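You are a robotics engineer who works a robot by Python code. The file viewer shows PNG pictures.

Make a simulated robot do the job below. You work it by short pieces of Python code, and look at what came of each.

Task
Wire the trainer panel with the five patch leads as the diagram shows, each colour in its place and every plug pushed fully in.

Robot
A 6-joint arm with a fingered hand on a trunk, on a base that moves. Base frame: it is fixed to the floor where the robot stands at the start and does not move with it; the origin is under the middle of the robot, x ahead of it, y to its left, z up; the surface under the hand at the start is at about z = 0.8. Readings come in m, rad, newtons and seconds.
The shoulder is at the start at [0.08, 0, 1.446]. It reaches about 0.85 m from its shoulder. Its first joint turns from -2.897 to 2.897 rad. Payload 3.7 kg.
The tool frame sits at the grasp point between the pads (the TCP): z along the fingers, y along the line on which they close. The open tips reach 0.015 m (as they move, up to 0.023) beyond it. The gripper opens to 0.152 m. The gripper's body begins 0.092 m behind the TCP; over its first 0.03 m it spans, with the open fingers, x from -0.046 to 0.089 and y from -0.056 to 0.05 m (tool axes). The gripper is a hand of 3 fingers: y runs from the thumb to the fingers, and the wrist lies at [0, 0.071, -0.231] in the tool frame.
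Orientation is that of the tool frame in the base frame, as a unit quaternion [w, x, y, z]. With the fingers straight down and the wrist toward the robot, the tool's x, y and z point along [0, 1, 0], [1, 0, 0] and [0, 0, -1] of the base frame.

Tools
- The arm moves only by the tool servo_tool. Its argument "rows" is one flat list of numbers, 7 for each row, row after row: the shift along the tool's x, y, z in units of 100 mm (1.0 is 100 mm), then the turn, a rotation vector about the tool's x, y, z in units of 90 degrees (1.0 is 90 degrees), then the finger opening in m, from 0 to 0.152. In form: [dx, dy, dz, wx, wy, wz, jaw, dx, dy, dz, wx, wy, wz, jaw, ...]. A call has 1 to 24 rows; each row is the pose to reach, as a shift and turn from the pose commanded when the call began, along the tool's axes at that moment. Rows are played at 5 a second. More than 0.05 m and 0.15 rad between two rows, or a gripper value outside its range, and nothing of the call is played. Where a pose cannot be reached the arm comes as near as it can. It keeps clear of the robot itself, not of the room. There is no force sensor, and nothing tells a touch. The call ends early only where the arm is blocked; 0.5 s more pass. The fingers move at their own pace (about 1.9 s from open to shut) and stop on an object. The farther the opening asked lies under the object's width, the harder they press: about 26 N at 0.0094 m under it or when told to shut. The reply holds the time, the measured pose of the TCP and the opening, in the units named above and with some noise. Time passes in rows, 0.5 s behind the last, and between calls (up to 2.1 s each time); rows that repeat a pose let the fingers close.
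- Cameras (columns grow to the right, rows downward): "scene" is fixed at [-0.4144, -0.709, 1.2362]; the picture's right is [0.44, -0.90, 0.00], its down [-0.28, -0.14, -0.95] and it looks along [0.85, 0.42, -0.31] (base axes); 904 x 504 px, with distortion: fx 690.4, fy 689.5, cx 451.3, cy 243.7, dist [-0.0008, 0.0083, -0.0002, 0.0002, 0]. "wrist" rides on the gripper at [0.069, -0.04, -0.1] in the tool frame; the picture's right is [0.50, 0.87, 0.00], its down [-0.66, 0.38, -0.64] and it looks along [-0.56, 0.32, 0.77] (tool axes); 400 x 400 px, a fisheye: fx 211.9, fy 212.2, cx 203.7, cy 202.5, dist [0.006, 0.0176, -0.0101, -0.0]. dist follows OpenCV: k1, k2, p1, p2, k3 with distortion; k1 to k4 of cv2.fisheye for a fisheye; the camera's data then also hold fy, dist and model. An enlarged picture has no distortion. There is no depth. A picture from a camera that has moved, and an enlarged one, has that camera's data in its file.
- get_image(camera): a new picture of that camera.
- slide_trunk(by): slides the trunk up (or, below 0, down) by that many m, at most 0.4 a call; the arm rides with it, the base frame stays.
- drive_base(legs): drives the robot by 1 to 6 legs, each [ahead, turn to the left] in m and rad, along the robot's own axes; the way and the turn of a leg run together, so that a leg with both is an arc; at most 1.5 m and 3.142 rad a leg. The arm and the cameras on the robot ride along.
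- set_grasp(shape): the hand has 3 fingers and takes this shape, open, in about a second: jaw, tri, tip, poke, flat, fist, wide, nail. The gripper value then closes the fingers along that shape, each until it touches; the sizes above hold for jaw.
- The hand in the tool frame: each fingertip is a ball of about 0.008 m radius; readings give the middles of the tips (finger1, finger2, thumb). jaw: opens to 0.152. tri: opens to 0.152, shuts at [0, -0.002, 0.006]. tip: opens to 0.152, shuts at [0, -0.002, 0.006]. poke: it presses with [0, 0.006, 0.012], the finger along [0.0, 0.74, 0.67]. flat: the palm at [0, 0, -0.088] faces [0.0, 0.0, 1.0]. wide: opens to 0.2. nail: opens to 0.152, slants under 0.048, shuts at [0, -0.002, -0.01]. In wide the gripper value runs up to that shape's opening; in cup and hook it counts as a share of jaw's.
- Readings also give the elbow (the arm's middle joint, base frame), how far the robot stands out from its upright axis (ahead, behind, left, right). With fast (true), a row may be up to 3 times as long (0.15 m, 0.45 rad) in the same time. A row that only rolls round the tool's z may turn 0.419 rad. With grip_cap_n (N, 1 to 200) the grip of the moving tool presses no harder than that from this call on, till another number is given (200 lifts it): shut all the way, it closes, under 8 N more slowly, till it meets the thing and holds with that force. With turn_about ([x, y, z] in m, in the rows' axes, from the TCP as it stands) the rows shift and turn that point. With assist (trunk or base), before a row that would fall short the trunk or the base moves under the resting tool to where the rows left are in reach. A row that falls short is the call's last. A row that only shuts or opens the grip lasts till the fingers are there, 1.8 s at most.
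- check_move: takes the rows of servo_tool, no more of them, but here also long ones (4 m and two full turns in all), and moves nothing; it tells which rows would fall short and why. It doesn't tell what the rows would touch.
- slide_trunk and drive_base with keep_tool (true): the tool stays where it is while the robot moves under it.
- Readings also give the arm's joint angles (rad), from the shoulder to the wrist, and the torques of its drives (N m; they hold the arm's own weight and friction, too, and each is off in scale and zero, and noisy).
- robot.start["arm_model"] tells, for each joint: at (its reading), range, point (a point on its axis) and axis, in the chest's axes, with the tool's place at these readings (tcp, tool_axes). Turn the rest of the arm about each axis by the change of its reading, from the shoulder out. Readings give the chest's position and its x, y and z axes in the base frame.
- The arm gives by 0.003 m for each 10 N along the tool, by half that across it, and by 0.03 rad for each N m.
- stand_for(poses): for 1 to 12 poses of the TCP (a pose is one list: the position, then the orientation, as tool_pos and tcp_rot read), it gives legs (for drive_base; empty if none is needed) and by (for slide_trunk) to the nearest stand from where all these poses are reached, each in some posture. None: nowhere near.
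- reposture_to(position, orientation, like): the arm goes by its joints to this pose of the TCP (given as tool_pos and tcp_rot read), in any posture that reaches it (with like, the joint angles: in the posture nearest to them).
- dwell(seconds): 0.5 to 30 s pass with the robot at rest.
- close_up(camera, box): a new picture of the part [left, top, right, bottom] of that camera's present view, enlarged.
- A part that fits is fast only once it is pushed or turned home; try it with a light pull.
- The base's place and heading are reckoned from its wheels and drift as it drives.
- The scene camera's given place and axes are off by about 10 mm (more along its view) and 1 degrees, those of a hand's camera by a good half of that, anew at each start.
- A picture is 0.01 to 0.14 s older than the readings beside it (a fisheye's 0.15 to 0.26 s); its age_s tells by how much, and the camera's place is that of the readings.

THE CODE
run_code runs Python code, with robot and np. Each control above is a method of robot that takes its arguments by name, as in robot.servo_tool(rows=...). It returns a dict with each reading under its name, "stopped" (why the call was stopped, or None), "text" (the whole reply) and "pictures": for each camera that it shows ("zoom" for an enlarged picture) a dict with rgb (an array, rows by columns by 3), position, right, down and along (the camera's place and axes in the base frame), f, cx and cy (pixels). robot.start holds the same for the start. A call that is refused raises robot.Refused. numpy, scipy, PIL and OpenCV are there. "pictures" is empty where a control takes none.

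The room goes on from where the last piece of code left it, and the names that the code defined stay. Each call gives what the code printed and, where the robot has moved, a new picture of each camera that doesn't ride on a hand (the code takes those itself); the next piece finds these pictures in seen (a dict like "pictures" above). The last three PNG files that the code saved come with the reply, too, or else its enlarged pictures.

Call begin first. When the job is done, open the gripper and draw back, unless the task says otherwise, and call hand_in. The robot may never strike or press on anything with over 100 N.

Request:
begin()

```text
The code runs in /workdir/runs/start0.
time_s: 0.0
tool_pos: [0.5345, 0.0568, 0.9225]
tcp_rot: [0.0, 0.707, 0.707, 0.001]
width: 0.1522
shape: jaw
fingertips: [[0.0732, 0.0423, 0.0061], [-0.0729, 0.0414, 0.0054], [-0.0002, -0.0842, 0.0064]]
joint angles: [-0.108, 0.873, 0.0, 0.443, 0.077, -2.011, 0.115]
joint torques: [0.05, 14.51, 0.61, 2.97, 0.14, -0.44, -0.12]
elbow: [0.3617, 0.0316, 1.2569]
trunk travel left (down, up): [-0.806, 0.034]
robot x, y, heading: [-0.0019, 0.0002, -0.001]
stands out: [0.659, 0.268, 0.304, 0.304]
chest position: [0.0011, -0.0003, 1.4453]
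chest axes: [[1.0, 0.0, 0.0], [0.0, 1.0, 0.0], [0.0, 0.0, 1.0]]
at 0 s; pictures: scene
```

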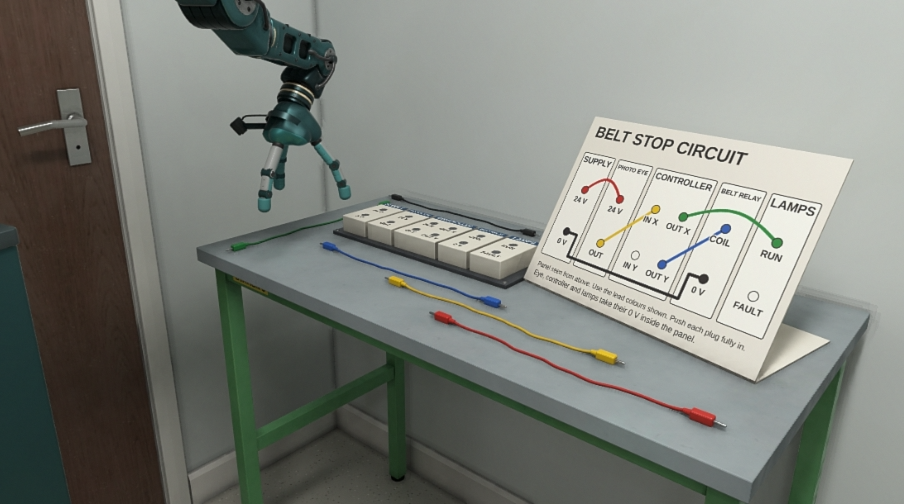

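```python
import json
from PIL import Image
print(robot.start.keys())
print(robot.start['arm_model'])
print({k:(v if k!='rgb' else v.shape) for k,v in robot.start['pictures']['scene'].items()})
r=robot.close_up(camera='scene',box=[510,100,870,400])
Image.fromarray(r['pictures']['zoom']['rgb']).save('a.png')
print({k:(v if k!='rgb' else v.shape) for k,v in r['pictures']['zoom'].items()})
r=robot.close_up(camera='scene',box=[310,170,560,320])
Image.fromarray(r['pictures']['zoom']['rgb']).save('b.png')
r=robot.get_image(camera='wrist')
print(r['text'])
print({k:(v if k!='rgb' else v.shape) for k,v in r['pictures']['wrist'].items()})
Image.fromarray(r['pictures']['wrist']['rgb']).resize((1000,1000),Image.LANCZOS).save('c.png')
```

```text
dict_keys(['stopped', 'text', 'time_s', 'tool_pos', 'tcp_rot', 'width', 'shape', 'fingertips', 'joint angles', 'joint torques', 'elbow', 'trunk travel left (down, up)', 'robot x, y, heading', 'stands out', 'chest position', 'chest axes', 'pictures', 'arm_model'])
{'at': [-0.10821, 0.87249, 0.0, 0.44331, 0.07697, -2.0101, 0.11572], 'range': [[-2.86234, 2.86234], [-1.15192, 2.16421], [0.0, 0.0], [0.03491, 2.56563], [-2.86234, 2.86234], [-2.00713, 0.95993], [-3.00197, 3.00197]], 'point': [[0.0799, 0.0, 0.0983], [0.0799, 0.0, 0.0001], [0.1579, 0.0084, -0.0658], [0.3622, 0.0307, -0.1925], [0.434, 0.0385, -0.2475], [0.6052, 0.0571, -0.2924], [0.5602, 0.0571, -0.346]], 'axis': [[0.0, 0.0, -1.0], [0.108, -0.9941, 0.0], [0.0, 0.0, 0.0], [0.108, -0.9941, 0.0], [0.962, 0.1046, -0.2521], [0.0885, -0.9933, -0.0743], [-0.6428, 0.0001, -0.7661]], 'slides': [False, False, False, False, False, False, False], 'tcp': [0.5345, 0.0571, -0.523], 'tool_axes': [[0.0, 1.0, 0.0001], [1.0, 0.0, 0.0], [0.0, 0.0001, -1.0]]}
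{'position': array([-0.4144, -0.709 ,  1.2362]), 'right': array([ 0.4449, -0.8956,  0.    ]), 'down': array([-0.2805, -0.1393, -0.9497]), 'along': array([ 0.8505,  0.4225, -0.3132]), 'f': 690.4, 'cx': 451.3, 'cy': 243.7, 'fy': 689.5, 'dist': array([-0.0008,  0.0083, -0.0002,  0.0002,  0.    ]), 'model': 'radial', 'age_s': 0.097, 'rgb': (504, 904, 3)}
{'position': array([-0.4144, -0.709 ,  1.2362]), 'right': array([ 0.4449, -0.8956,  0.    ]), 'down': array([-0.2805, -0.1393, -0.9497]), 'along': array([ 0.8505,  0.4225, -0.3132]), 'f': 1163.8, 'cx': 117.6, 'cy': 242.5, 'age_s': 0.097, 'rgb': (506, 904, 3)}
taken
{'position': array([0.4937, 0.1255, 1.0239]), 'right': array([8.659e-01, 5.003e-01, 4.000e-04]), 'down': array([ 0.3824, -0.6625,  0.6441]), 'along': array([ 0.3225, -0.5575, -0.765 ]), 'f': 211.9, 'cx': 203.7, 'cy': 202.5, 'fy': 212.2, 'dist': array([ 0.006 ,  0.0176, -0.0101, -0.    ]), 'model': 'fisheye', 'age_s': 0.195, 'rgb': (400, 400, 3)}
at 0 s; pictures: a.png, b.png, c.png
```

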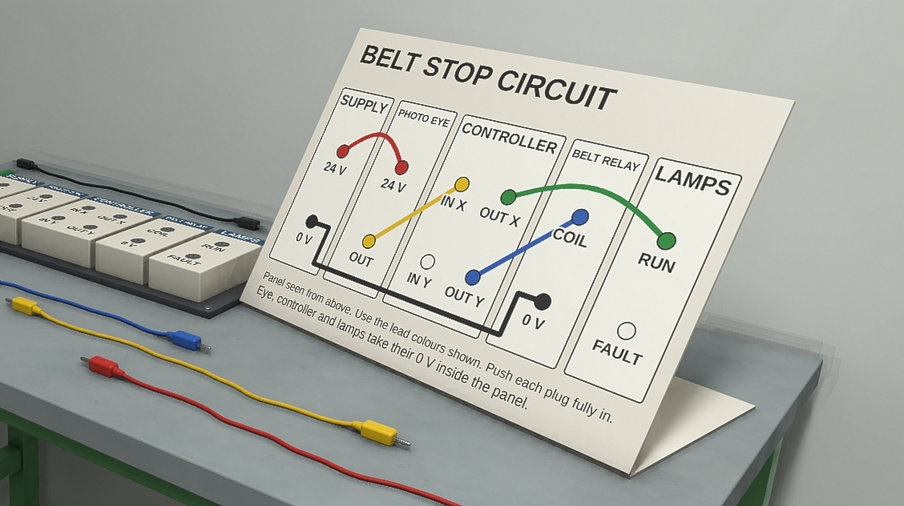

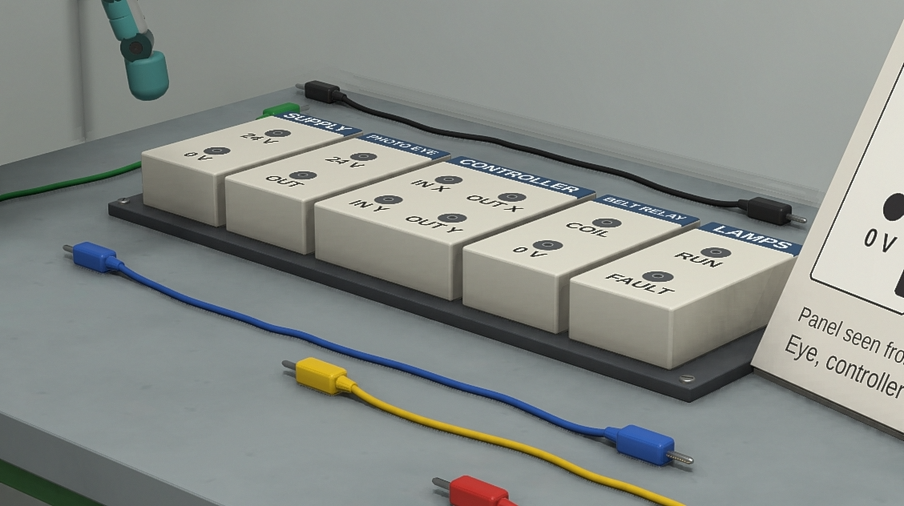

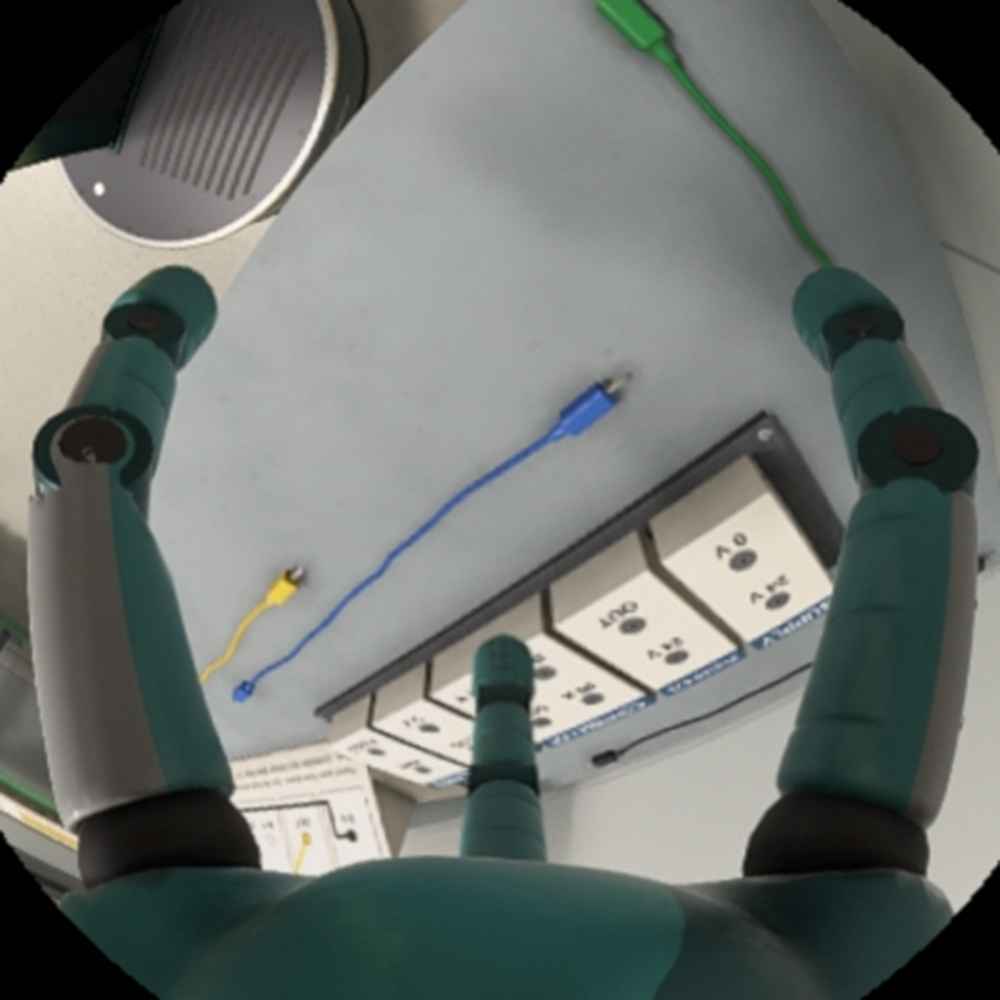

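```python
import cv2, pickle
from scipy.spatial.transform import Rotation as Rot, Slerp
from scipy.optimize import least_squares
np.set_printoptions(precision=4,suppress=True,linewidth=160)
def q2R(q): return Rot.from_quat([q[1],q[2],q[3],q[0]]).as_matrix()
def R2q(R):
    x,y,z,w=Rot.from_matrix(R).as_quat(); return [w,x,y,z]
def camR(p): return np.stack([p['right'],p['down'],p['along']],1)
def ray_c(p,u,v):
    x=(u-p['cx'])/p['f']; y=(v-p['cy'])/p.get('fy',p['f'])
    if p.get('model')=='fisheye':
        td=np.hypot(x,y); k=p['dist']; t=td
        for i in range(20): t=td/(1+k[0]*t**2+k[1]*t**4+k[2]*t**6+k[3]*t**8)
        d=np.array([x/td*np.sin(t),y/td*np.sin(t),np.cos(t)])
    else:
        d=np.array([x,y,1.]); d/=np.linalg.norm(d)
    return d
def ray(p,u,v): return np.array(p['position']),camR(p)@ray_c(p,u,v)
def onz(p,u,v,z):
    o,d=ray(p,u,v); return o+d*(z-o[2])/d[2]
def proj(p,X):
    c=camR(p).T@(np.array(X)-p['position'])
    if p.get('model')=='fisheye':
        r=np.hypot(c[0],c[1]); t=np.arctan2(r,c[2]); k=p['dist']
        td=t*(1+k[0]*t**2+k[1]*t**4+k[2]*t**6+k[3]*t**8)
        x,y=c[0]/r*td,c[1]/r*td
    else: x,y=c[0]/c[2],c[1]/c[2]
    return np.array([x*p['f']+p['cx'],y*p.get('fy',p['f'])+p['cy']])
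def zoom(cam,box,name=None):
    r=robot.close_up(camera=cam,box=[int(b) for b in box]); p=r['pictures']['zoom']
    if name: Image.fromarray(p['rgb']).save(name)
    return p
S0=robot.start['pictures']['scene']
za=zoom('scene',[465,280,525,320],'a.png')
zb=zoom('scene',[670,395,740,440],'b.png')
zc=zoom('wrist',[200,130,280,200],'c.png')
for z in (za,zb,zc): print({k:(v if k!='rgb' else v.shape) for k,v in z.items()})
for n,(u,v) in dict(g1=(238,247),g2=(385,205),b1=(329,246),b2=(491,301),y1=(396,281),y2=(606,357),r1=(442,317),r2=(702,417),k1=(398,198),k2=(528,232)).items():
    print(n,onz(S0,u,v,0.806))
for n,(u,v) in dict(c1=(197,248),c2=(752,478),c3=(870,309),c4=(392,194),p1=(333,232),p2=(502,285),s1=(524,279),s2=(756,382),s3=(829,341)).items():
    print(n,onz(S0,u,v,0.8))
```

```text
{'position': array([-0.4144, -0.709 ,  1.2362]), 'right': array([ 0.4449, -0.8956,  0.    ]), 'down': array([-0.2805, -0.1393, -0.9497]), 'along': array([ 0.8505,  0.4225, -0.3132]), 'f': 8736.1, 'cx': -101.2, 'cy': -460.5, 'age_s': 0.097, 'rgb': (506, 904, 3)}
{'position': array([-0.4144, -0.709 ,  1.2362]), 'right': array([ 0.4449, -0.8956,  0.    ]), 'down': array([-0.2805, -0.1393, -0.9497]), 'along': array([ 0.8505,  0.4225, -0.3132]), 'f': 7758.3, 'cx': -2397.9, 'cy': -1702.6, 'age_s': 0.097, 'rgb': (506, 904, 3)}
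{'position': array([0.4937, 0.1255, 1.0239]), 'right': array([0.8659, 0.5003, 0.0004]), 'down': array([ 0.3824, -0.6625,  0.6441]), 'along': array([ 0.3225, -0.5575, -0.765 ]), 'f': 975.6, 'cx': 17.6, 'cy': 386.7, 'age_s': 0.195, 'rgb': (400, 400, 3)}
g1 [0.5492 0.2368 0.806 ]
g2 [0.9488 0.1457 0.806 ]
b1 [0.6337 0.0806 0.806 ]
b2 [ 0.5212 -0.3147  0.806 ]
y1 [ 0.5292 -0.1347  0.806 ]
y2 [ 0.4144 -0.5266  0.806 ]
r1 [ 0.4318 -0.273   0.806 ]
r2 [ 0.3195 -0.6605  0.806 ]
k1 [1.0206 0.152  0.806 ]
k2 [ 0.8957 -0.2378  0.806 ]
c1 [0.5217 0.3182 0.8   ]
c2 [ 0.2365 -0.7192  0.8   ]
c3 [ 0.769  -0.8538  0.8   ]
c4 [1.0693 0.199  0.8   ]
p1 [0.7294 0.1401 0.8   ]
p2 [ 0.6067 -0.2984  0.8   ]
s1 [ 0.6501 -0.3219  0.8   ]
s2 [ 0.4435 -0.7096  0.8   ]
s3 [ 0.6139 -0.794   0.8   ]
at 0 s; pictures: a.png, b.png, c.png
```

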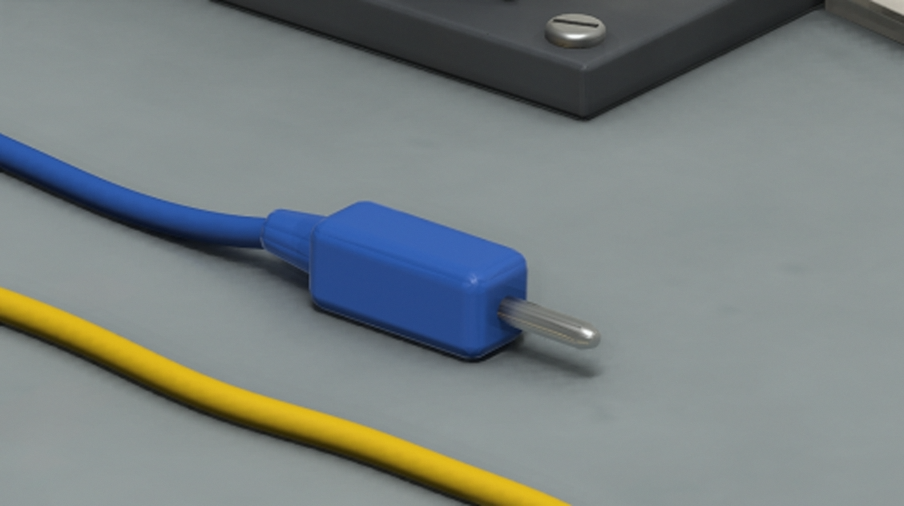

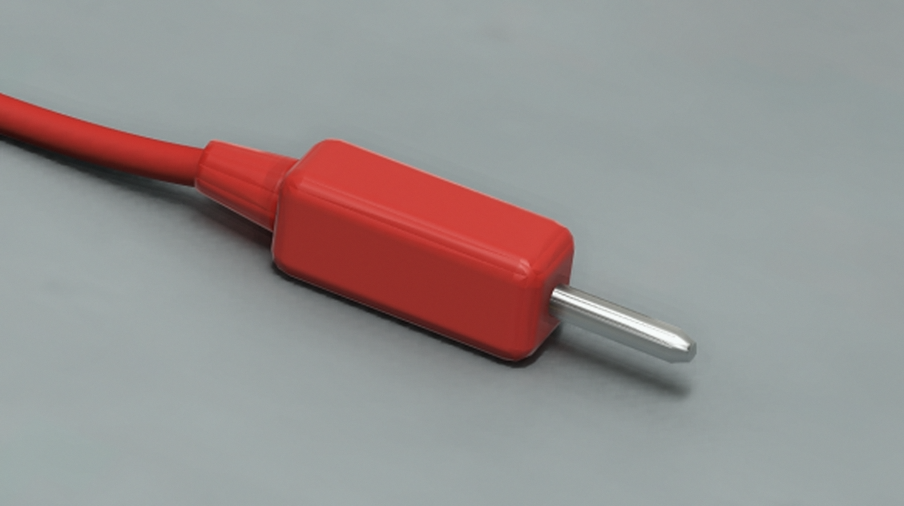

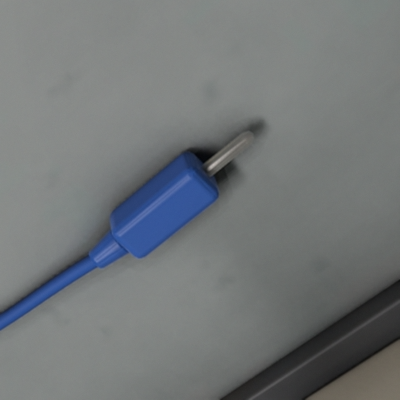

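```python
AM=robot.start['arm_model']
Q0=np.array(AM['at']); PT=np.array(AM['point']); AX=np.array(AM['axis']); RG=np.array(AM['range'])
TCP0=np.array(AM['tcp']); TR0=np.array(AM['tool_axes']).T
JI=[0,1,3,4,5,6]
def fk(q,pts=False):
    R=np.eye(3); t=np.zeros(3); P=[]
    for i in JI:
        P.append(R@PT[i]+t)
        Ri=Rot.from_rotvec(AX[i]/np.linalg.norm(AX[i])*(q[i]-Q0[i])).as_matrix()
        t=t+R@(PT[i]-Ri@PT[i]); R=R@Ri
    if pts: return R@TCP0+t,R@TR0,P
    return R@TCP0+t,R@TR0
class St: pass
st=St(); st.r=robot.start
st.p=np.array(robot.start['tool_pos']); st.R=q2R(robot.start['tcp_rot']); st.jaw=0.152
LOG=[]
def upd(r):
    st.r=r; st.mp=np.array(r['tool_pos']); st.mR=q2R(r['tcp_rot']); st.q=np.array(r['joint angles']); LOG.append({k:v for k,v in r.items() if k not in('pictures','text')})
    return r
upd(robot.start)
def sync():
    st.p=st.mp.copy(); st.R=st.mR.copy()
def mkrows(wps,step=0.03,astep=0.12):
    # wps: list of (p,R,jaw) world -> list of world poses
    out=[]; p0,R0=st.p,st.R
    for p,R,j in wps:
        p=np.array(p,float); rv=Rot.from_matrix(R0.T@R).as_rotvec()
        n=max(1,int(np.ceil(max(np.linalg.norm(p-p0)/step,np.linalg.norm(rv)/astep))))
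        for k in range(1,n+1):
            out.append((p0+(p-p0)*k/n,R0@Rot.from_rotvec(rv*k/n).as_matrix(),j))
        p0,R0=p,R
    return out
def rel(poses):
    rows=[]
    for p,R,j in poses:
        rows+=list(st.R.T@(p-st.p)/0.1)+list(Rot.from_matrix(st.R.T@R).as_rotvec()/(np.pi/2))+[j]
    return [float(x) for x in rows]
def play(poses,quiet=False,**kw):
    for i in range(0,len(poses),24):
        ch=poses[i:i+24]
        r=upd(robot.servo_tool(rows=rel(ch),**kw))
        st.p,st.R,st.jaw=ch[-1][0].copy(),ch[-1][1].copy(),ch[-1][2]
        e=st.mp-st.p; ea=Rot.from_matrix(st.mR@st.R.T).as_rotvec()
        if r['stopped'] or np.linalg.norm(e)>0.012:
            print('STOP',r['stopped'],e,ea); print(r['text']); sync(); return False
    if not quiet: print('t',r['time_s'],'pos',st.mp,'err mm',e*1000,'deg',np.degrees(ea),'w',r['width'],'q',st.q[JI])
    return True
def go(p=None,R=None,jaw=None,step=0.03,astep=0.12,**kw):
    p=st.p if p is None else p; R=st.R if R is None else R; jaw=st.jaw if jaw is None else jaw
    return play(mkrows([(p,R,jaw)],step,astep),**kw)
def grip(j,n=1,**kw):
    return play([(st.p.copy(),st.R.copy(),j)]*n,**kw)
def wimg(name=None,s=2.5):
    p=robot.get_image(camera='wrist')['pictures']['wrist']
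    if name: Image.fromarray(p['rgb']).resize((int(400*s),)*2,Image.LANCZOS).save(name)
    return p
def szoom(X,w=120,name=None):
    u,v=proj(S0,X); h=w*504/904
    return zoom('scene',[u-w/2,v-h/2,u+w/2,v+h/2],name)
grip(0.013,2)
print(st.r['text'])
szoom(st.p+[0,0,0.06],260,'a.png')
szoom(st.p+[0,0,0.01],100,'b.png')
wimg('c.png')
```

```text
t 3.4 pos [0.5345 0.0568 0.9225] err mm [0. 0. 0.] deg [0. 0. 0.] w 0.0117 q [-0.108  0.873  0.443  0.077 -2.011  0.115]
time_s: 3.4
tool_pos: [0.5345, 0.0568, 0.9225]
tcp_rot: [0.0, 0.707, 0.707, 0.001]
width: 0.0117
shape: jaw
fingertips: [[0.011, 0.006, 0.0061], [-0.0116, 0.0064, 0.0061], [-0.0002, -0.0153, 0.0064]]
joint angles: [-0.108, 0.873, 0.0, 0.443, 0.077, -2.011, 0.115]
joint torques: [-0.07, 13.9, -0.01, 2.91, 0.13, -0.48, -0.17]
elbow: [0.3617, 0.0316, 1.2569]
joints allow a turn about the tool's z of: [2.793, -3.142]
trunk travel left (down, up): [-0.806, 0.034]
robot x, y, heading: [-0.0019, 0.0002, -0.001]
stands out: [0.659, 0.268, 0.304, 0.304]
chest position: [0.0011, -0.0003, 1.4453]
chest axes: [[1.0, 0.0, -0.0001], [0.0, 1.0, 0.0], [0.0001, 0.0, 1.0]]
at 3 s; pictures: scene, a.png, b.png, c.png
```

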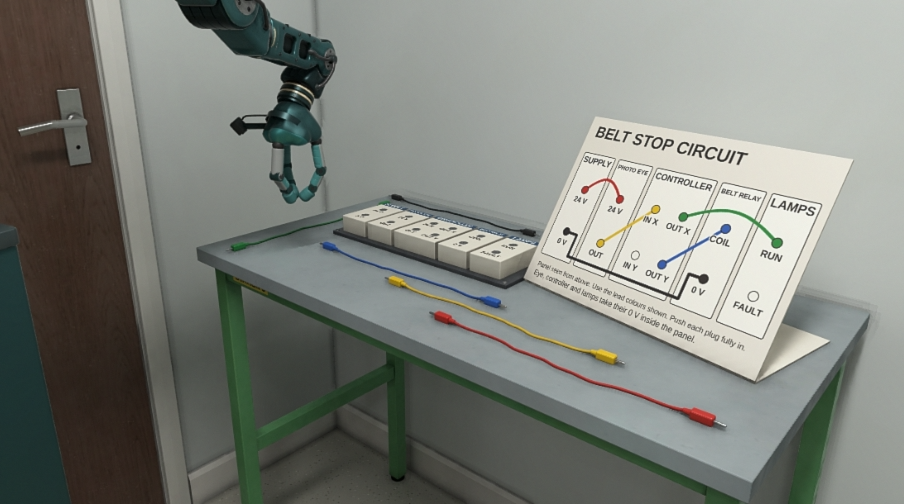

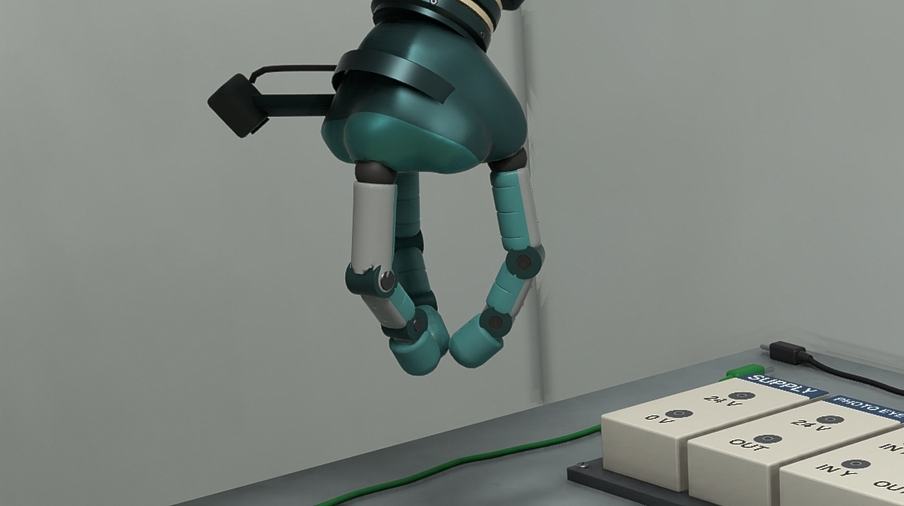

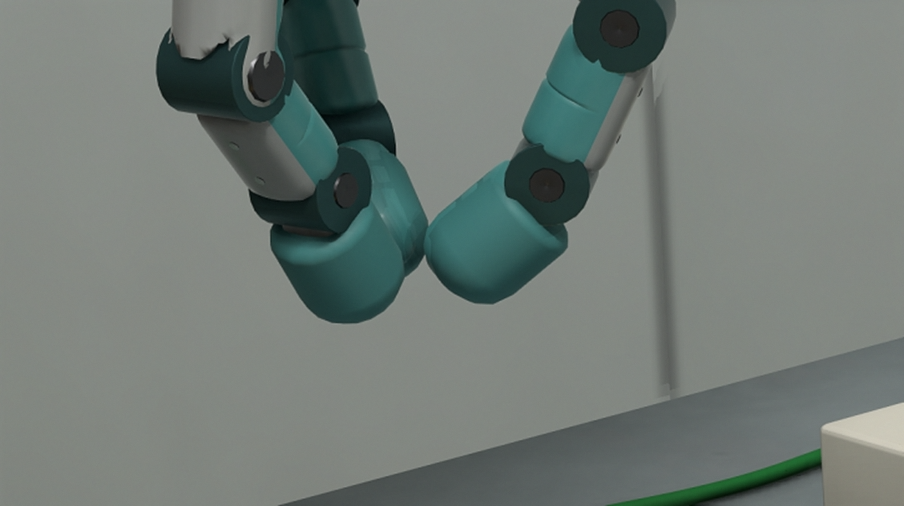

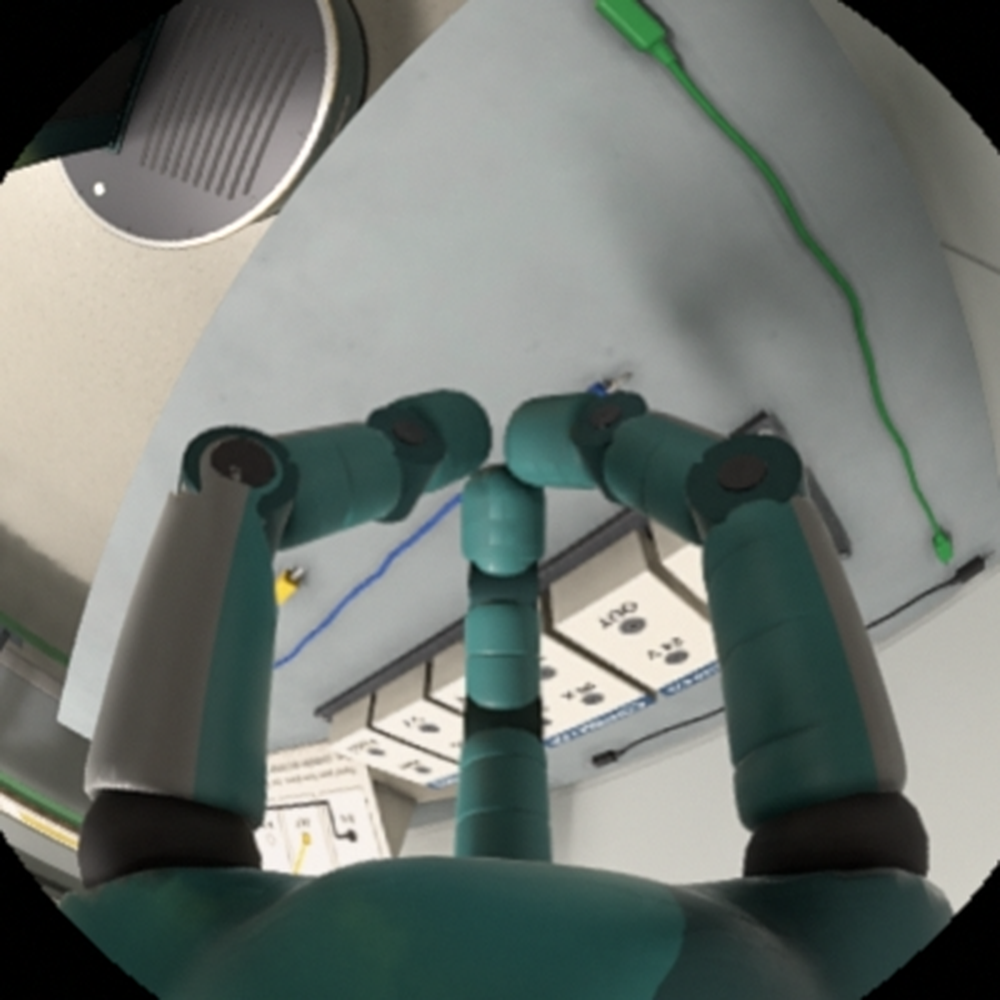

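```python
def tile(ims,name,cols=2):
    h=max(i.shape[0] for i in ims); w=max(i.shape[1] for i in ims); rows=(len(ims)+cols-1)//cols
    T=np.zeros((h*rows,w*cols,3),np.uint8)
    for k,i in enumerate(ims): T[(k//cols)*h:(k//cols)*h+i.shape[0],(k%cols)*w:(k%cols)*w+i.shape[1]]=i
    Image.fromarray(T).save(name)
A=[];B=[]
for sh in ['tip','nail']:
    r=upd(robot.set_grasp(shape=sh)); print(sh,r['width'],r['fingertips'])
    for j in [0.048,0.03,0.02,0.0]:
        grip(j,1,quiet=True); print(sh,j,st.r['width'],st.r['fingertips'])
        if j in (0.02,0.0):
            A.append(szoom(st.p+[0,0,0.01],100)['rgb']); B.append(zoom('wrist',[130,110,270,250])['rgb'])
tile(A,'a.png'); tile(B,'b.png')
```

```text
tip 0.1425 [[0.0729, 0.0418, 0.0067], [-0.0714, 0.0408, 0.007], [0.0002, -0.0831, 0.0066]]
tip 0.048 0.0494 [[0.0273, 0.0159, 0.0056], [-0.0264, 0.016, 0.006], [-0.0005, -0.0328, 0.0062]]
tip 0.03 0.0291 [[0.0152, 0.0088, 0.0041], [-0.016, 0.0087, 0.0044], [0.0, -0.0189, 0.0039]]
tip 0.02 0.0212 [[0.0107, 0.0057, 0.0034], [-0.0109, 0.0059, 0.0025], [-0.0004, -0.0148, 0.0038]]
tip 0.0 0.0 [[0.006, 0.0041, 0.0065], [-0.0063, 0.0045, 0.0062], [0.0, -0.0068, 0.0058]]
nail 0.1414 [[0.0662, 0.0383, 0.0093], [-0.0654, 0.0376, 0.0092], [0.0003, -0.0804, 0.0078]]
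nail 0.048 0.0487 [[0.0266, 0.0159, -0.0099], [-0.0267, 0.0164, -0.0097], [0.0003, -0.0327, -0.0091]]
nail 0.03 0.0308 [[0.0203, 0.0113, -0.0106], [-0.0192, 0.0115, -0.01], [0.0001, -0.0243, -0.0096]]
nail 0.02 0.0202 [[0.0164, 0.0091, -0.0102], [-0.0159, 0.0088, -0.0103], [0.0001, -0.018, -0.0102]]
nail 0.0 0.0 [[0.0064, 0.0035, -0.01], [-0.006, 0.0034, -0.0103], [-0.0002, -0.0074, -0.0111]]
at 18 s; pictures: scene, a.png, b.png
```

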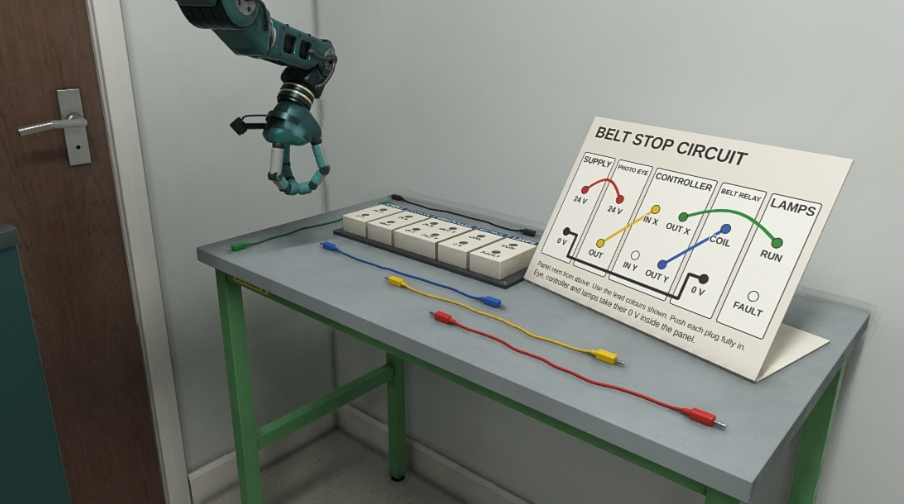

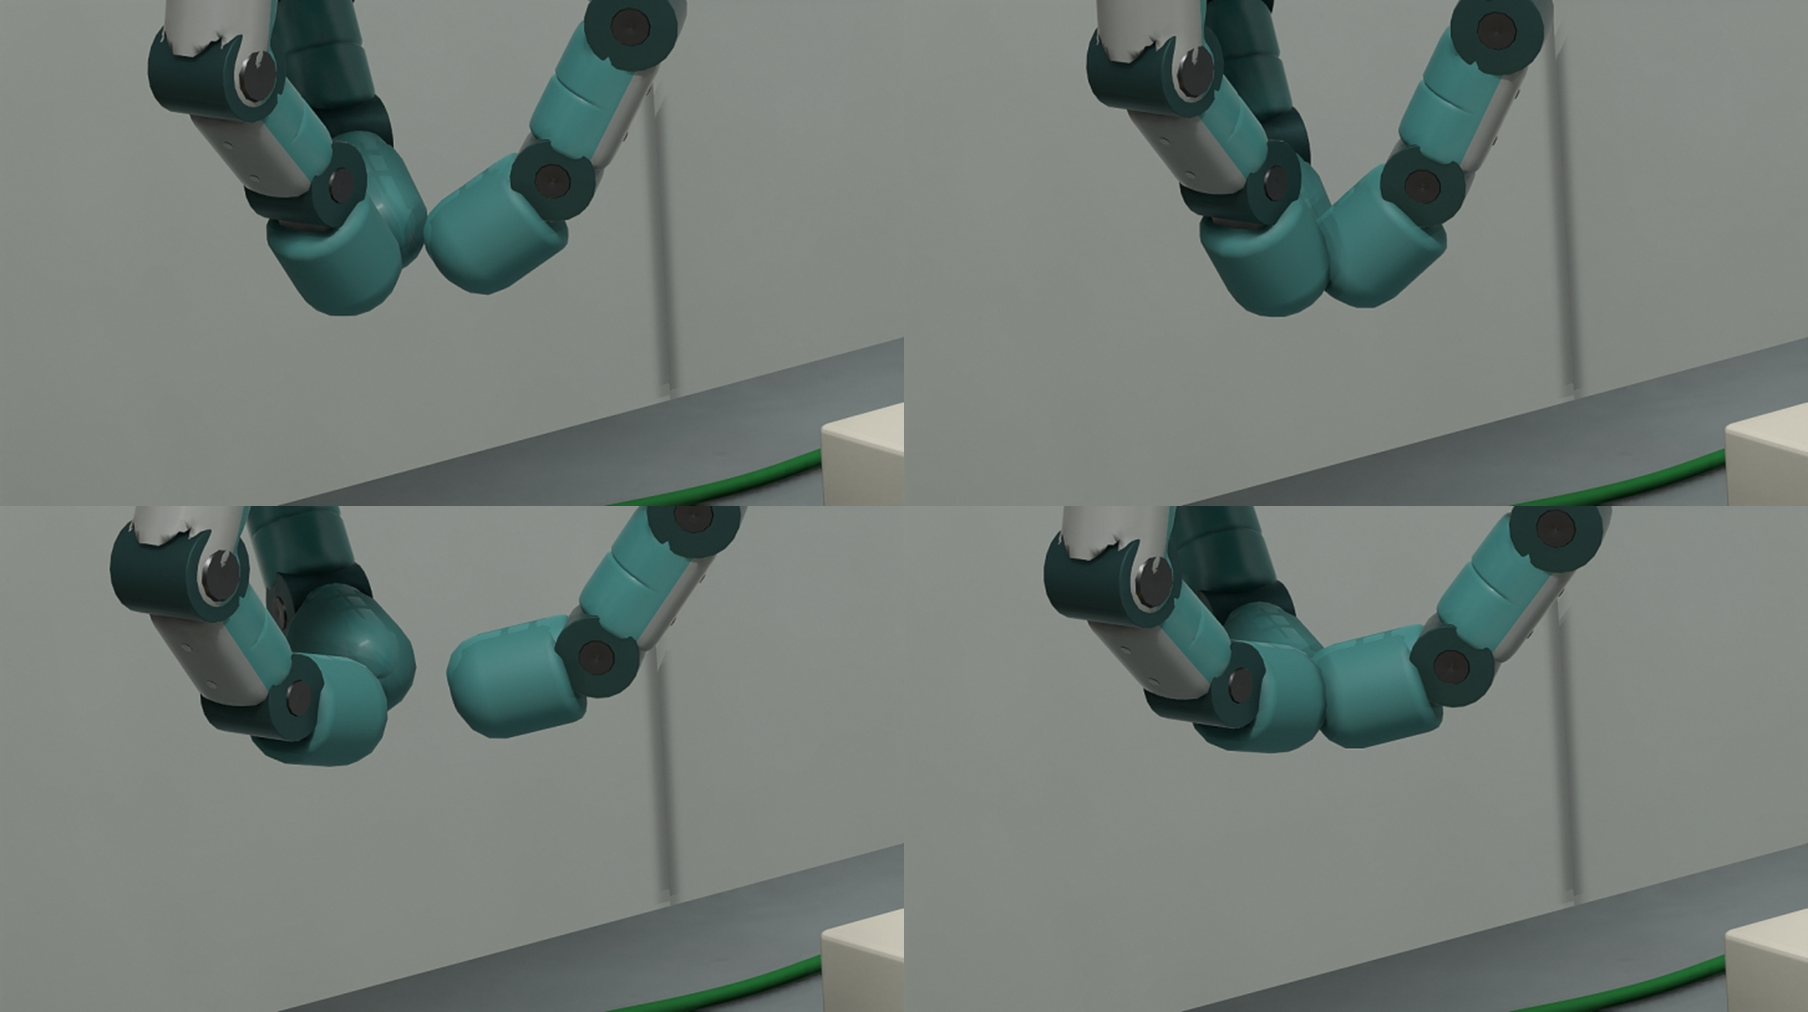

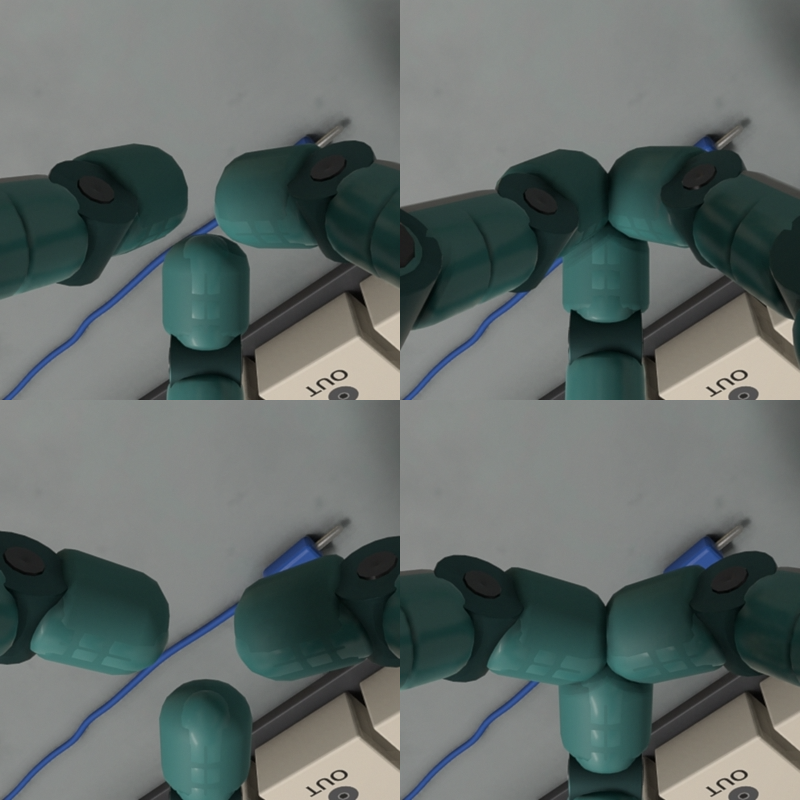

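```python
r=upd(robot.set_grasp(shape='jaw')); st.jaw=0.152
AXn=AX/np.maximum(np.linalg.norm(AX,axis=1,keepdims=True),1e-9)
def rod(a,t):
    K=np.array([[0,-a[2],a[1]],[a[2],0,-a[0]],[-a[1],a[0],0]]); return np.eye(3)+np.sin(t)*K+(1-np.cos(t))*K@K
def fkJ(q6):
    R=np.eye(3); t=np.zeros(3); P=[];A=[]
    for k,i in enumerate(JI):
        P.append(R@PT[i]+t); A.append(R@AXn[i])
        Ri=rod(AXn[i],q6[k]-Q0[i]); t=t+R@(PT[i]-Ri@PT[i]); R=R@Ri
    p=R@TCP0+t; P=np.array(P);A=np.array(A)
    J=np.vstack([np.cross(A,p-P).T,A.T])
    return p,R@TR0,J,P
LO=RG[JI,0];HI=RG[JI,1]
def ik(p,R,q,chest=None,yaw=None,it=60):
    chest=np.array(st.r['chest position']) if chest is None else np.array(chest)
    yaw=st.r['robot x, y, heading'][2] if yaw is None else yaw
    Rz=rod([0,0,1],yaw); pc=Rz.T@(np.array(p)-chest); Rc=Rz.T@R; q=np.array(q,float)
    for i in range(it):
        pp,RR,J,P=fkJ(q); e=np.r_[pc-pp,0.3*cv2.Rodrigues(Rc@RR.T)[0].ravel()]; J=J.copy(); J[3:]*=0.3
        if np.linalg.norm(e)<2e-4: break
        dq=J.T@np.linalg.solve(J@J.T+1e-4*np.eye(6),e); m=np.abs(dq).max()
        if m>0.4: dq*=0.4/m
        q=np.clip(q+dq,LO,HI)
    return q,np.linalg.norm(e),P@Rz.T+chest
rng=np.random.default_rng(0)
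def ikall(p,R,chest=None,yaw=None,n=14):
    S=[]
    for k in range(n):
        q0=np.array([0,0.5,1.2,rng.uniform(-2.8,2.8),rng.uniform(-1.8,0.8),rng.uniform(-3,3)])
        q,e,P=ik(p,R,q0,chest,yaw)
        if e<1e-3 and not any(np.abs(q-s).max()<0.05 for s in S): S.append(q)
    return S
def marg(q): return np.minimum(q-LO,HI-q).min()
U=np.array([np.cos(np.pi/6),np.sin(np.pi/6),0]); Z=np.array([0,0,1.])
def plugT(th):
    th=np.radians(th); a=np.cos(th)*U+np.sin(th)*Z; n=np.sin(th)*U-np.cos(th)*Z
    return np.stack([a,np.cross(n,a),n],1)
def plugW(psi,phi):
    psi,phi=np.radians([psi,phi]); h=np.array([np.cos(psi),np.sin(psi),0])
    a=np.cos(phi)*h-np.sin(phi)*Z; n=np.sin(phi)*h+np.cos(phi)*Z
    return np.stack([a,np.cross(n,a),n],1)
def handR(psi,phi,th=50): return plugW(psi,phi)@plugT(th).T
print(fkJ(st.q[JI])[0]+st.r['chest position'])
for cz in (1.45,1.3,1.15):
  print('chest',cz)
  for psi in range(-180,180,30):
    a=ikall([0.55,0,0.81],handR(psi,0),[0,0,cz],0,8); b=ikall([0.6,0,0.87],handR(psi,90),[0,0,cz],0,8)
    print(psi,[np.round(x,1).tolist() for x in a],'|',[np.round(x,1).tolist() for x in b])
```

```text
[0.5356 0.0568 0.9225]
chest 1.45
-180 [] | [[-0.2, 0.2, 1.1, 1.9, 0.8, 2.2], [-0.2, 0.2, 1.1, -1.3, -0.8, -1.0]]
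-150 [] | [[0.1, 0.2, 1.2, -0.1, -0.2, -2.4]]
-120 [] | [[0.3, 0.4, 0.8, 1.4, -0.7, 2.1], [0.3, 0.4, 0.8, -1.7, 0.7, -1.0]]
-90 [] | []
-60 [[-0.3, 0.3, 0.8, -0.6, -0.5, 2.6], [-0.3, 0.3, 0.8, 2.6, 0.5, -0.6]] | []
-30 [[-0.1, 0.1, 1.1, 0.5, -0.5, 1.0], [-0.1, 0.1, 1.1, -2.6, 0.5, -2.1]] | []
0 [[0.2, 0.2, 1.0, 0.8, -1.0, 0.2]] | []
30 [[0.3, 0.6, 0.3, 0.8, -1.2, -0.5]] | []
60 [] | []
90 [] | []
120 [] | []
150 [] | [[-0.3, 0.5, 0.5, -1.2, -1.3, -0.5]]
chest 1.3
-180 [] | [[-0.2, 0.2, 1.7, -0.9, -1.1, -1.6]]
-150 [] | [[0.1, 0.1, 1.8, -0.0, -0.7, -2.5]]
-120 [[-0.3, 0.9, 0.2, -0.8, -1.2, -2.8]] | [[0.3, 0.3, 1.5, 0.8, -1.0, 2.9]]
-90 [[-0.4, 0.4, 1.2, -0.6, -1.2, 2.8]] | [[0.4, 0.6, 1.0, 1.2, -1.3, 2.4]]
-60 [[-0.3, 0.2, 1.6, -0.3, -1.1, 2.2]] | []
-30 [[-0.1, 0.0, 1.8, 0.3, -1.1, 1.3]] | []
0 [[0.2, 0.1, 1.7, 0.7, -1.5, 0.6]] | []
30 [[0.3, 0.3, 1.4, 0.7, -1.9, 0.1]] | []
60 [] | []
90 [] | []
120 [] | [[-0.4, 0.8, 0.7, -1.1, -2.0, -0.7]]
150 [] | [[-0.3, 0.4, 1.4, -1.2, -1.6, -1.2]]
chest 1.15
-180 [] | [[-0.2, 0.4, 2.1, -0.7, -1.5, -2.0]]
-150 [] | [[0.1, 0.3, 2.1, -0.0, -1.3, -2.5]]
-120 [[-0.3, 0.8, 1.2, -0.7, -1.7, 3.0]] | [[0.3, 0.5, 1.9, 0.7, -1.3, -3.0]]
-90 [[-0.4, 0.5, 1.6, -0.6, -1.7, 2.5]] | []
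-60 [[-0.3, 0.3, 2.0, -0.2, -1.6, 2.0]] | [[0.3, 1.1, 0.6, 1.2, -1.8, 2.3]]
-30 [[-0.1, 0.2, 2.2, 0.2, -1.7, 1.5]] | []
0 [[0.2, 0.2, 2.1, 0.7, -1.9, 1.0]] | []
30 [] | []
60 [] | []
90 [] | []
120 [] | []
150 [] | [[-0.3, 0.5, 1.8, -1.2, -1.8, -1.6]]
at 19 s; pictures: scene
```

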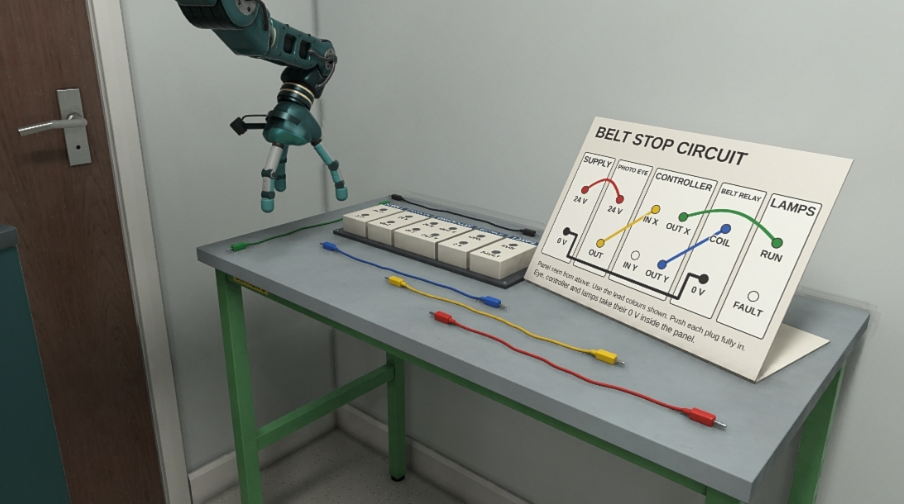

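```python
U=np.array([0,-1.,0])
import time; t0=time.time()
for cz in (1.42,1.3,1.15):
  print('chest',cz)
  for psi in range(-180,180,30):
    a=ikall([0.5,0,0.81],handR(psi,0),[0,0,cz],0,6); b=ikall([0.55,0,0.87],handR(psi,90),[0,0,cz],0,6)
    print(psi,[np.round(x,1).tolist() for x in a],'|',[np.round(x,1).tolist() for x in b])
print(time.time()-t0)
```

```text
chest 1.42
-180 [] | [[0.0, 0.2, 1.5, 0.0, -1.7, 0.0]]
-150 [] | [[0.1, 0.3, 1.4, 0.0, -1.7, -0.6]]
-120 [] | [[0.2, 0.4, 1.2, 0.0, -1.6, -1.2]]
-90 [] | [[0.2, 0.6, 0.8, 0.0, -1.4, -1.8]]
-60 [] | []
-30 [[-0.5, 0.1, 0.9, -1.9, -1.1, -0.9]] | []
0 [] | []
30 [[0.5, 0.1, 0.9, 1.9, -1.1, 0.9]] | []
60 [] | []
90 [] | [[-0.2, 0.6, 0.8, 0.0, -1.4, 1.8]]
120 [] | [[-0.2, 0.4, 1.2, 0.0, -1.6, 1.2]]
150 [] | [[-0.1, 0.3, 1.4, 0.0, -1.7, 0.6]]
chest 1.3
-180 [] | []
-150 [] | []
-120 [] | []
-90 [] | [[0.2, 0.6, 1.3, 0.0, -1.9, -1.8]]
-60 [[-0.6, 0.2, 1.2, -1.6, -1.6, -1.4]] | [[0.2, 0.8, 1.0, 0.0, -1.8, -2.3]]
-30 [[-0.5, -0.1, 1.6, -1.6, -1.0, -1.5]] | []
0 [] | []
30 [[0.5, -0.1, 1.6, 1.6, -1.0, 1.5]] | [[-0.1, 0.9, 0.7, 0.0, -1.6, 2.7]]
60 [[0.6, 0.2, 1.2, 1.6, -1.6, 1.4]] | [[-0.2, 0.8, 1.0, 0.0, -1.8, 2.3]]
90 [] | [[-0.2, 0.6, 1.3, 0.0, -1.9, 1.8]]
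120 [] | []
150 [] | []
chest 1.15
-180 [] | []
-150 [] | []
-120 [] | []
-90 [] | []
-60 [[-0.6, 0.2, 1.8, -1.6, -1.6, -2.0]] | []
-30 [[-0.5, -0.1, 2.2, -1.3, -1.1, -2.2]] | []
0 [] | []
30 [[0.5, -0.1, 2.2, 1.3, -1.1, 2.2]] | []
60 [[0.6, 0.2, 1.8, 1.6, -1.6, 2.0]] | []
90 [] | []
120 [] | []
150 [] | []
9.843292713165283
at 19 s; pictures: none, as the robot has not moved
```

```python
TA=np.radians(-15.4); RT=rod([0,0,1],TA)
def toT(p): return RT.T@np.array(p,float)
def frT(p): return RT@np.array(p,float)
for n,(u,v,z) in dict(corner=(338,424,0),lw=(200,487,0),bw=(470,497,0),leg=(397,478,0)).items(): print(n,toT(onz(S0,u,v,z)))
# diagram top corners: assume board plane through its foot line, leaning back
s1=onz(S0,524,279,0.8); s2=onz(S0,756,382,0.8); e=(s2-s1)/np.linalg.norm(s2-s1)
for (u,v),s in (((597,118),s1),((853,158),s2)):
    o,d=ray(S0,u,v); t=((s-o)@e)/(d@e); print('top',toT(o+t*d),toT(s))
for n,(u,v) in dict(c1=(197,248),c2=(752,478),c3=(870,309),c4=(392,194)).items(): print(n,toT(onz(S0,u,v,0.8)))
UF1=np.array([np.cos(np.pi/6),np.sin(np.pi/6),0]); UF2=np.array([-np.cos(np.pi/6),np.sin(np.pi/6),0]); UTH=np.array([0,-1.,0]); UCAM=np.array([np.cos(np.pi/6),-np.sin(np.pi/6),0])
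def plugT(th,U=UF1):
    th=np.radians(th); a=np.cos(th)*U+np.sin(th)*Z; n=np.sin(th)*U-np.cos(th)*Z
    return np.stack([a,np.cross(n,a),n],1)
def handR(psi,phi,th=50,U=UF1): return plugW(psi,phi)@plugT(th,U).T
for psi in (-60,-30,0,30):
    print(psi,ikall([0.62,0.0,0.97],handR(psi,0,40,UCAM),n=8))
```

```text
corner [0.9716 0.7494 0.    ]
lw [0.5185 0.7906 0.    ]
bw [0.9838 0.2077 0.    ]
leg [0.9085 0.4133 0.    ]
top [ 0.8659 -0.1723  1.0669] [ 0.7123 -0.1377  0.8   ]
top [ 0.7603 -0.5988  1.0676] [ 0.616  -0.5664  0.8   ]
c1 [0.4185 0.4453 0.8   ]
c2 [ 0.419  -0.6306  0.8   ]
c3 [ 0.9682 -0.6189  0.8   ]
c4 [0.9781 0.4758 0.8   ]
-60 [array([-0.297 ,  0.3592,  1.2906,  2.2031,  0.8275,  0.4084]), array([-0.2973,  0.3593,  1.2905, -0.9388, -0.8279, -2.7329])]
-30 [array([-0.0987,  0.1763,  1.5596,  0.043 , -0.5558,  2.45  ])]
0 [array([ 0.1651,  0.2078,  1.5162,  0.9569, -0.9632,  1.4338]), array([ 0.1648,  0.2079,  1.5156, -2.1845,  0.9599, -1.7083])]
30 [array([ 0.3231,  0.4436,  1.1532,  1.1781, -1.5093,  0.9786])]
at 19 s; pictures: none, as the robot has not moved
```

```python
def hand_spheres(jaw):
    r=0.008+jaw/2; S=[]
    for u in (UF1,UF2,UTH):
        rk=0.036+ (r-0.008)*0.42; zk=-0.042+ (r-0.008)*0.0
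        tip=u*r+Z*0.006; kn=u*rk+Z*zk; base=u*0.037-Z*0.092
        mid=u*(r+0.016*max(0,1-jaw/0.152))-Z*0.010
        S+=[(tip,0.008),(mid,0.009),((mid+kn)/2,0.009),(kn,0.011),((kn+base)/2,0.011),(base,0.014)]
    S+=[(np.array([0,0,-0.125]),0.048),(np.array([0.073,-0.042,-0.106]),0.022),(np.array([0,0.026,-0.177]),0.042),(np.array([0,0.071,-0.231]),0.055)]
    return np.array([s[0] for s in S]),np.array([s[1] for s in S])
def boxd(P,lo,hi):
    d=np.maximum(np.array(lo)-P,P-np.array(hi)); return np.linalg.norm(np.maximum(d,0),axis=1)+np.minimum(d.max(1),0)
PANEL=[[0.66,-0.13,0.7],[0.83,0.335,0.846]]
def clear(p,R,jaw,P=None,skip_tips=False):
    C,r=hand_spheres(jaw); W=C@R.T+p
    if skip_tips:
        m=np.ones(len(r),bool); m[[0,1,6,7,12,13]]=False; W=W[m]; r=r[m]
    if P is not None:
        ex=np.array([P[2]+(P[4]-P[2])*t for t in (0,.33,.66)]); W=np.vstack([W,ex]); r=np.r_[r,[0.065]*3]
    T=W@RT
    D={'table':boxd(T,[0.415,-0.635,0.75],[0.98,0.46,0.8]),'panel':boxd(T,*PANEL),'wall':0.985-T[:,0],'lwall':0.74-T[:,1]}
    e=np.array([-0.219,-0.976,0]); n=np.array([0.976,-0.219,0]); L=np.stack([(T-[0.712,-0.138,0.8])@e,(T-[0.712,-0.138,0.8])@n,T[:,2]-0.8],1)
    db=boxd(L,[0,0,-0.1],[0.44,0.2,0.27]); pl=-(L[:,1]*0.864-L[:,2]*0.504)
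    D['diagram']=np.maximum(db,pl)
    k=min(D,key=lambda k:(D[k]-r).min()); return (D[k]-r).min(),k,int((D[k]-r).argmin())
def fkw(q,chest=None,yaw=None):
    chest=np.array(st.r['chest position']) if chest is None else np.array(chest)
    yaw=st.r['robot x, y, heading'][2] if yaw is None else yaw
    Rz=rod([0,0,1],yaw); p,R,J,P=fkJ(q); return Rz@p+chest,Rz@R,P@Rz.T+chest
def trace(poses,q=None,chest=None,yaw=None,skip_tips=False,v=True):
    q=st.q[JI] if q is None else q; worst=(9,); mm=9; me=0; dj=0
    for p,R,j in poses:
        q2,e,P=ik(p,R,q,chest,yaw); dj=max(dj,np.abs(q2-q).max()); q=q2; me=max(me,e); mm=min(mm,marg(q)); c=clear(p,R,j,P,skip_tips)
        if c[0]<worst[0]: worst=c
    if v: print('trace: err %.4f marg %.2f dq %.2f clear'%(me,mm,dj),worst,'qend',np.round(q,2))
    return me,mm,dj,worst,q
def jpath(qs,jaw=None,pend=None,Rend=None):
    jaw=st.jaw if jaw is None else jaw; q=st.q[JI].copy(); out=[]; last=(st.p,st.R); ql=q
    for q1 in qs:
        for t in np.linspace(0,1,201)[1:]:
            qq=q+(q1-q)*t; p,R,P=fkw(qq)
            if np.linalg.norm(p-last[0])>0.03 or np.linalg.norm(cv2.Rodrigues(last[1].T@R)[0])>0.115 or np.abs(qq-ql).max()>0.14 or t==1:
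                out.append((p,R,jaw)); last=(p,R); ql=qq
        q=np.array(q1)
    if pend is not None: out.append((np.array(pend,float),Rend,jaw))
    return out
def nearest(p,R,q=None,**kw):
    q=st.q[JI] if q is None else q
    S=ikall(p,R,**kw); q1,e,P=ik(p,R,q,kw.get('chest'),kw.get('yaw'))
    if e<1e-3: S.append(q1)
    S=[s for s in S if marg(s)>0.03]
    return min(S,key=lambda s:np.abs(s-q).sum()) if S else None
def goj(p,R,jaw=None,via=[],minclear=0.02,**kw):
    q1=nearest(p,R,via[-1] if via else None)
    if q1 is None: print('no ik'); return False
    ps=jpath(via+[q1],jaw,p,R); me,mm,dj,w,q=trace(ps)
    if w[0]<minclear or me>0.004: print('not played'); return False
    return play(ps,**kw)
ps=mkrows([(st.p+[-0.03,0,0.04],rod([0,1,0],-0.3)@st.R,0.152)]); trace(ps); play(ps)
goj([0.66,0.02,0.98],handR(-15,0,40,UCAM))
w=wimg('c.png')
```

```text
trace: err 0.1415 marg 0.00 dq 0.58 clear (np.float64(0.11343969107143928), 'table', 12) qend [-0.13  0.41  1.57  0.07 -2.01  0.17]
STOP None [ 0.03  0.   -0.04] [0.  0.3 0. ]
time_s: 19.2
tool_pos: [0.5345, 0.0568, 0.9225]
tcp_rot: [0.0, 0.707, 0.707, 0.001]
width: 0.1514
shape: jaw
fingertips: [[0.0733, 0.0424, 0.0059], [-0.0732, 0.0416, 0.006], [0.0, -0.085, 0.006]]
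joint angles: [-0.108, 0.873, 0.0, 0.443, 0.077, -2.011, 0.115]
joint torques: [0.68, 14.98, 0.43, 3.21, 0.19, -0.37, -0.13]
elbow: [0.3617, 0.0316, 1.2569]
out of reach, approached as far as the arm can: row 1 (row 1: joint 5 at its end (1 is at the shoulder); short by 0.017 m and 0.105 rad)
joints allow a turn about the tool's z of: [2.793, -3.142]
trunk travel left (down, up): [-0.806, 0.034]
robot x, y, heading: [-0.0019, 0.0002, -0.001]
stands out: [0.659, 0.268, 0.304, 0.304]
chest position: [0.0011, -0.0003, 1.4453]
chest axes: [[1.0, 0.0, -0.0001], [0.0, 1.0, 0.0], [0.0001, 0.0, 1.0]]
trace: err 0.0001 marg 0.06 dq 0.09 clear (np.float64(0.04871133679495899), 'table', 12) qend [-0.02  0.29  1.44  0.58 -0.65  1.87]
t 24.1 pos [0.6609 0.021  0.9801] err mm [0.9 1.  0.1] deg [ 0.1547  0.4735 -0.1083] w 0.1513 q [-0.016  0.293  1.433  0.576 -0.66   1.878]
at 24 s; pictures: scene, c.png
```

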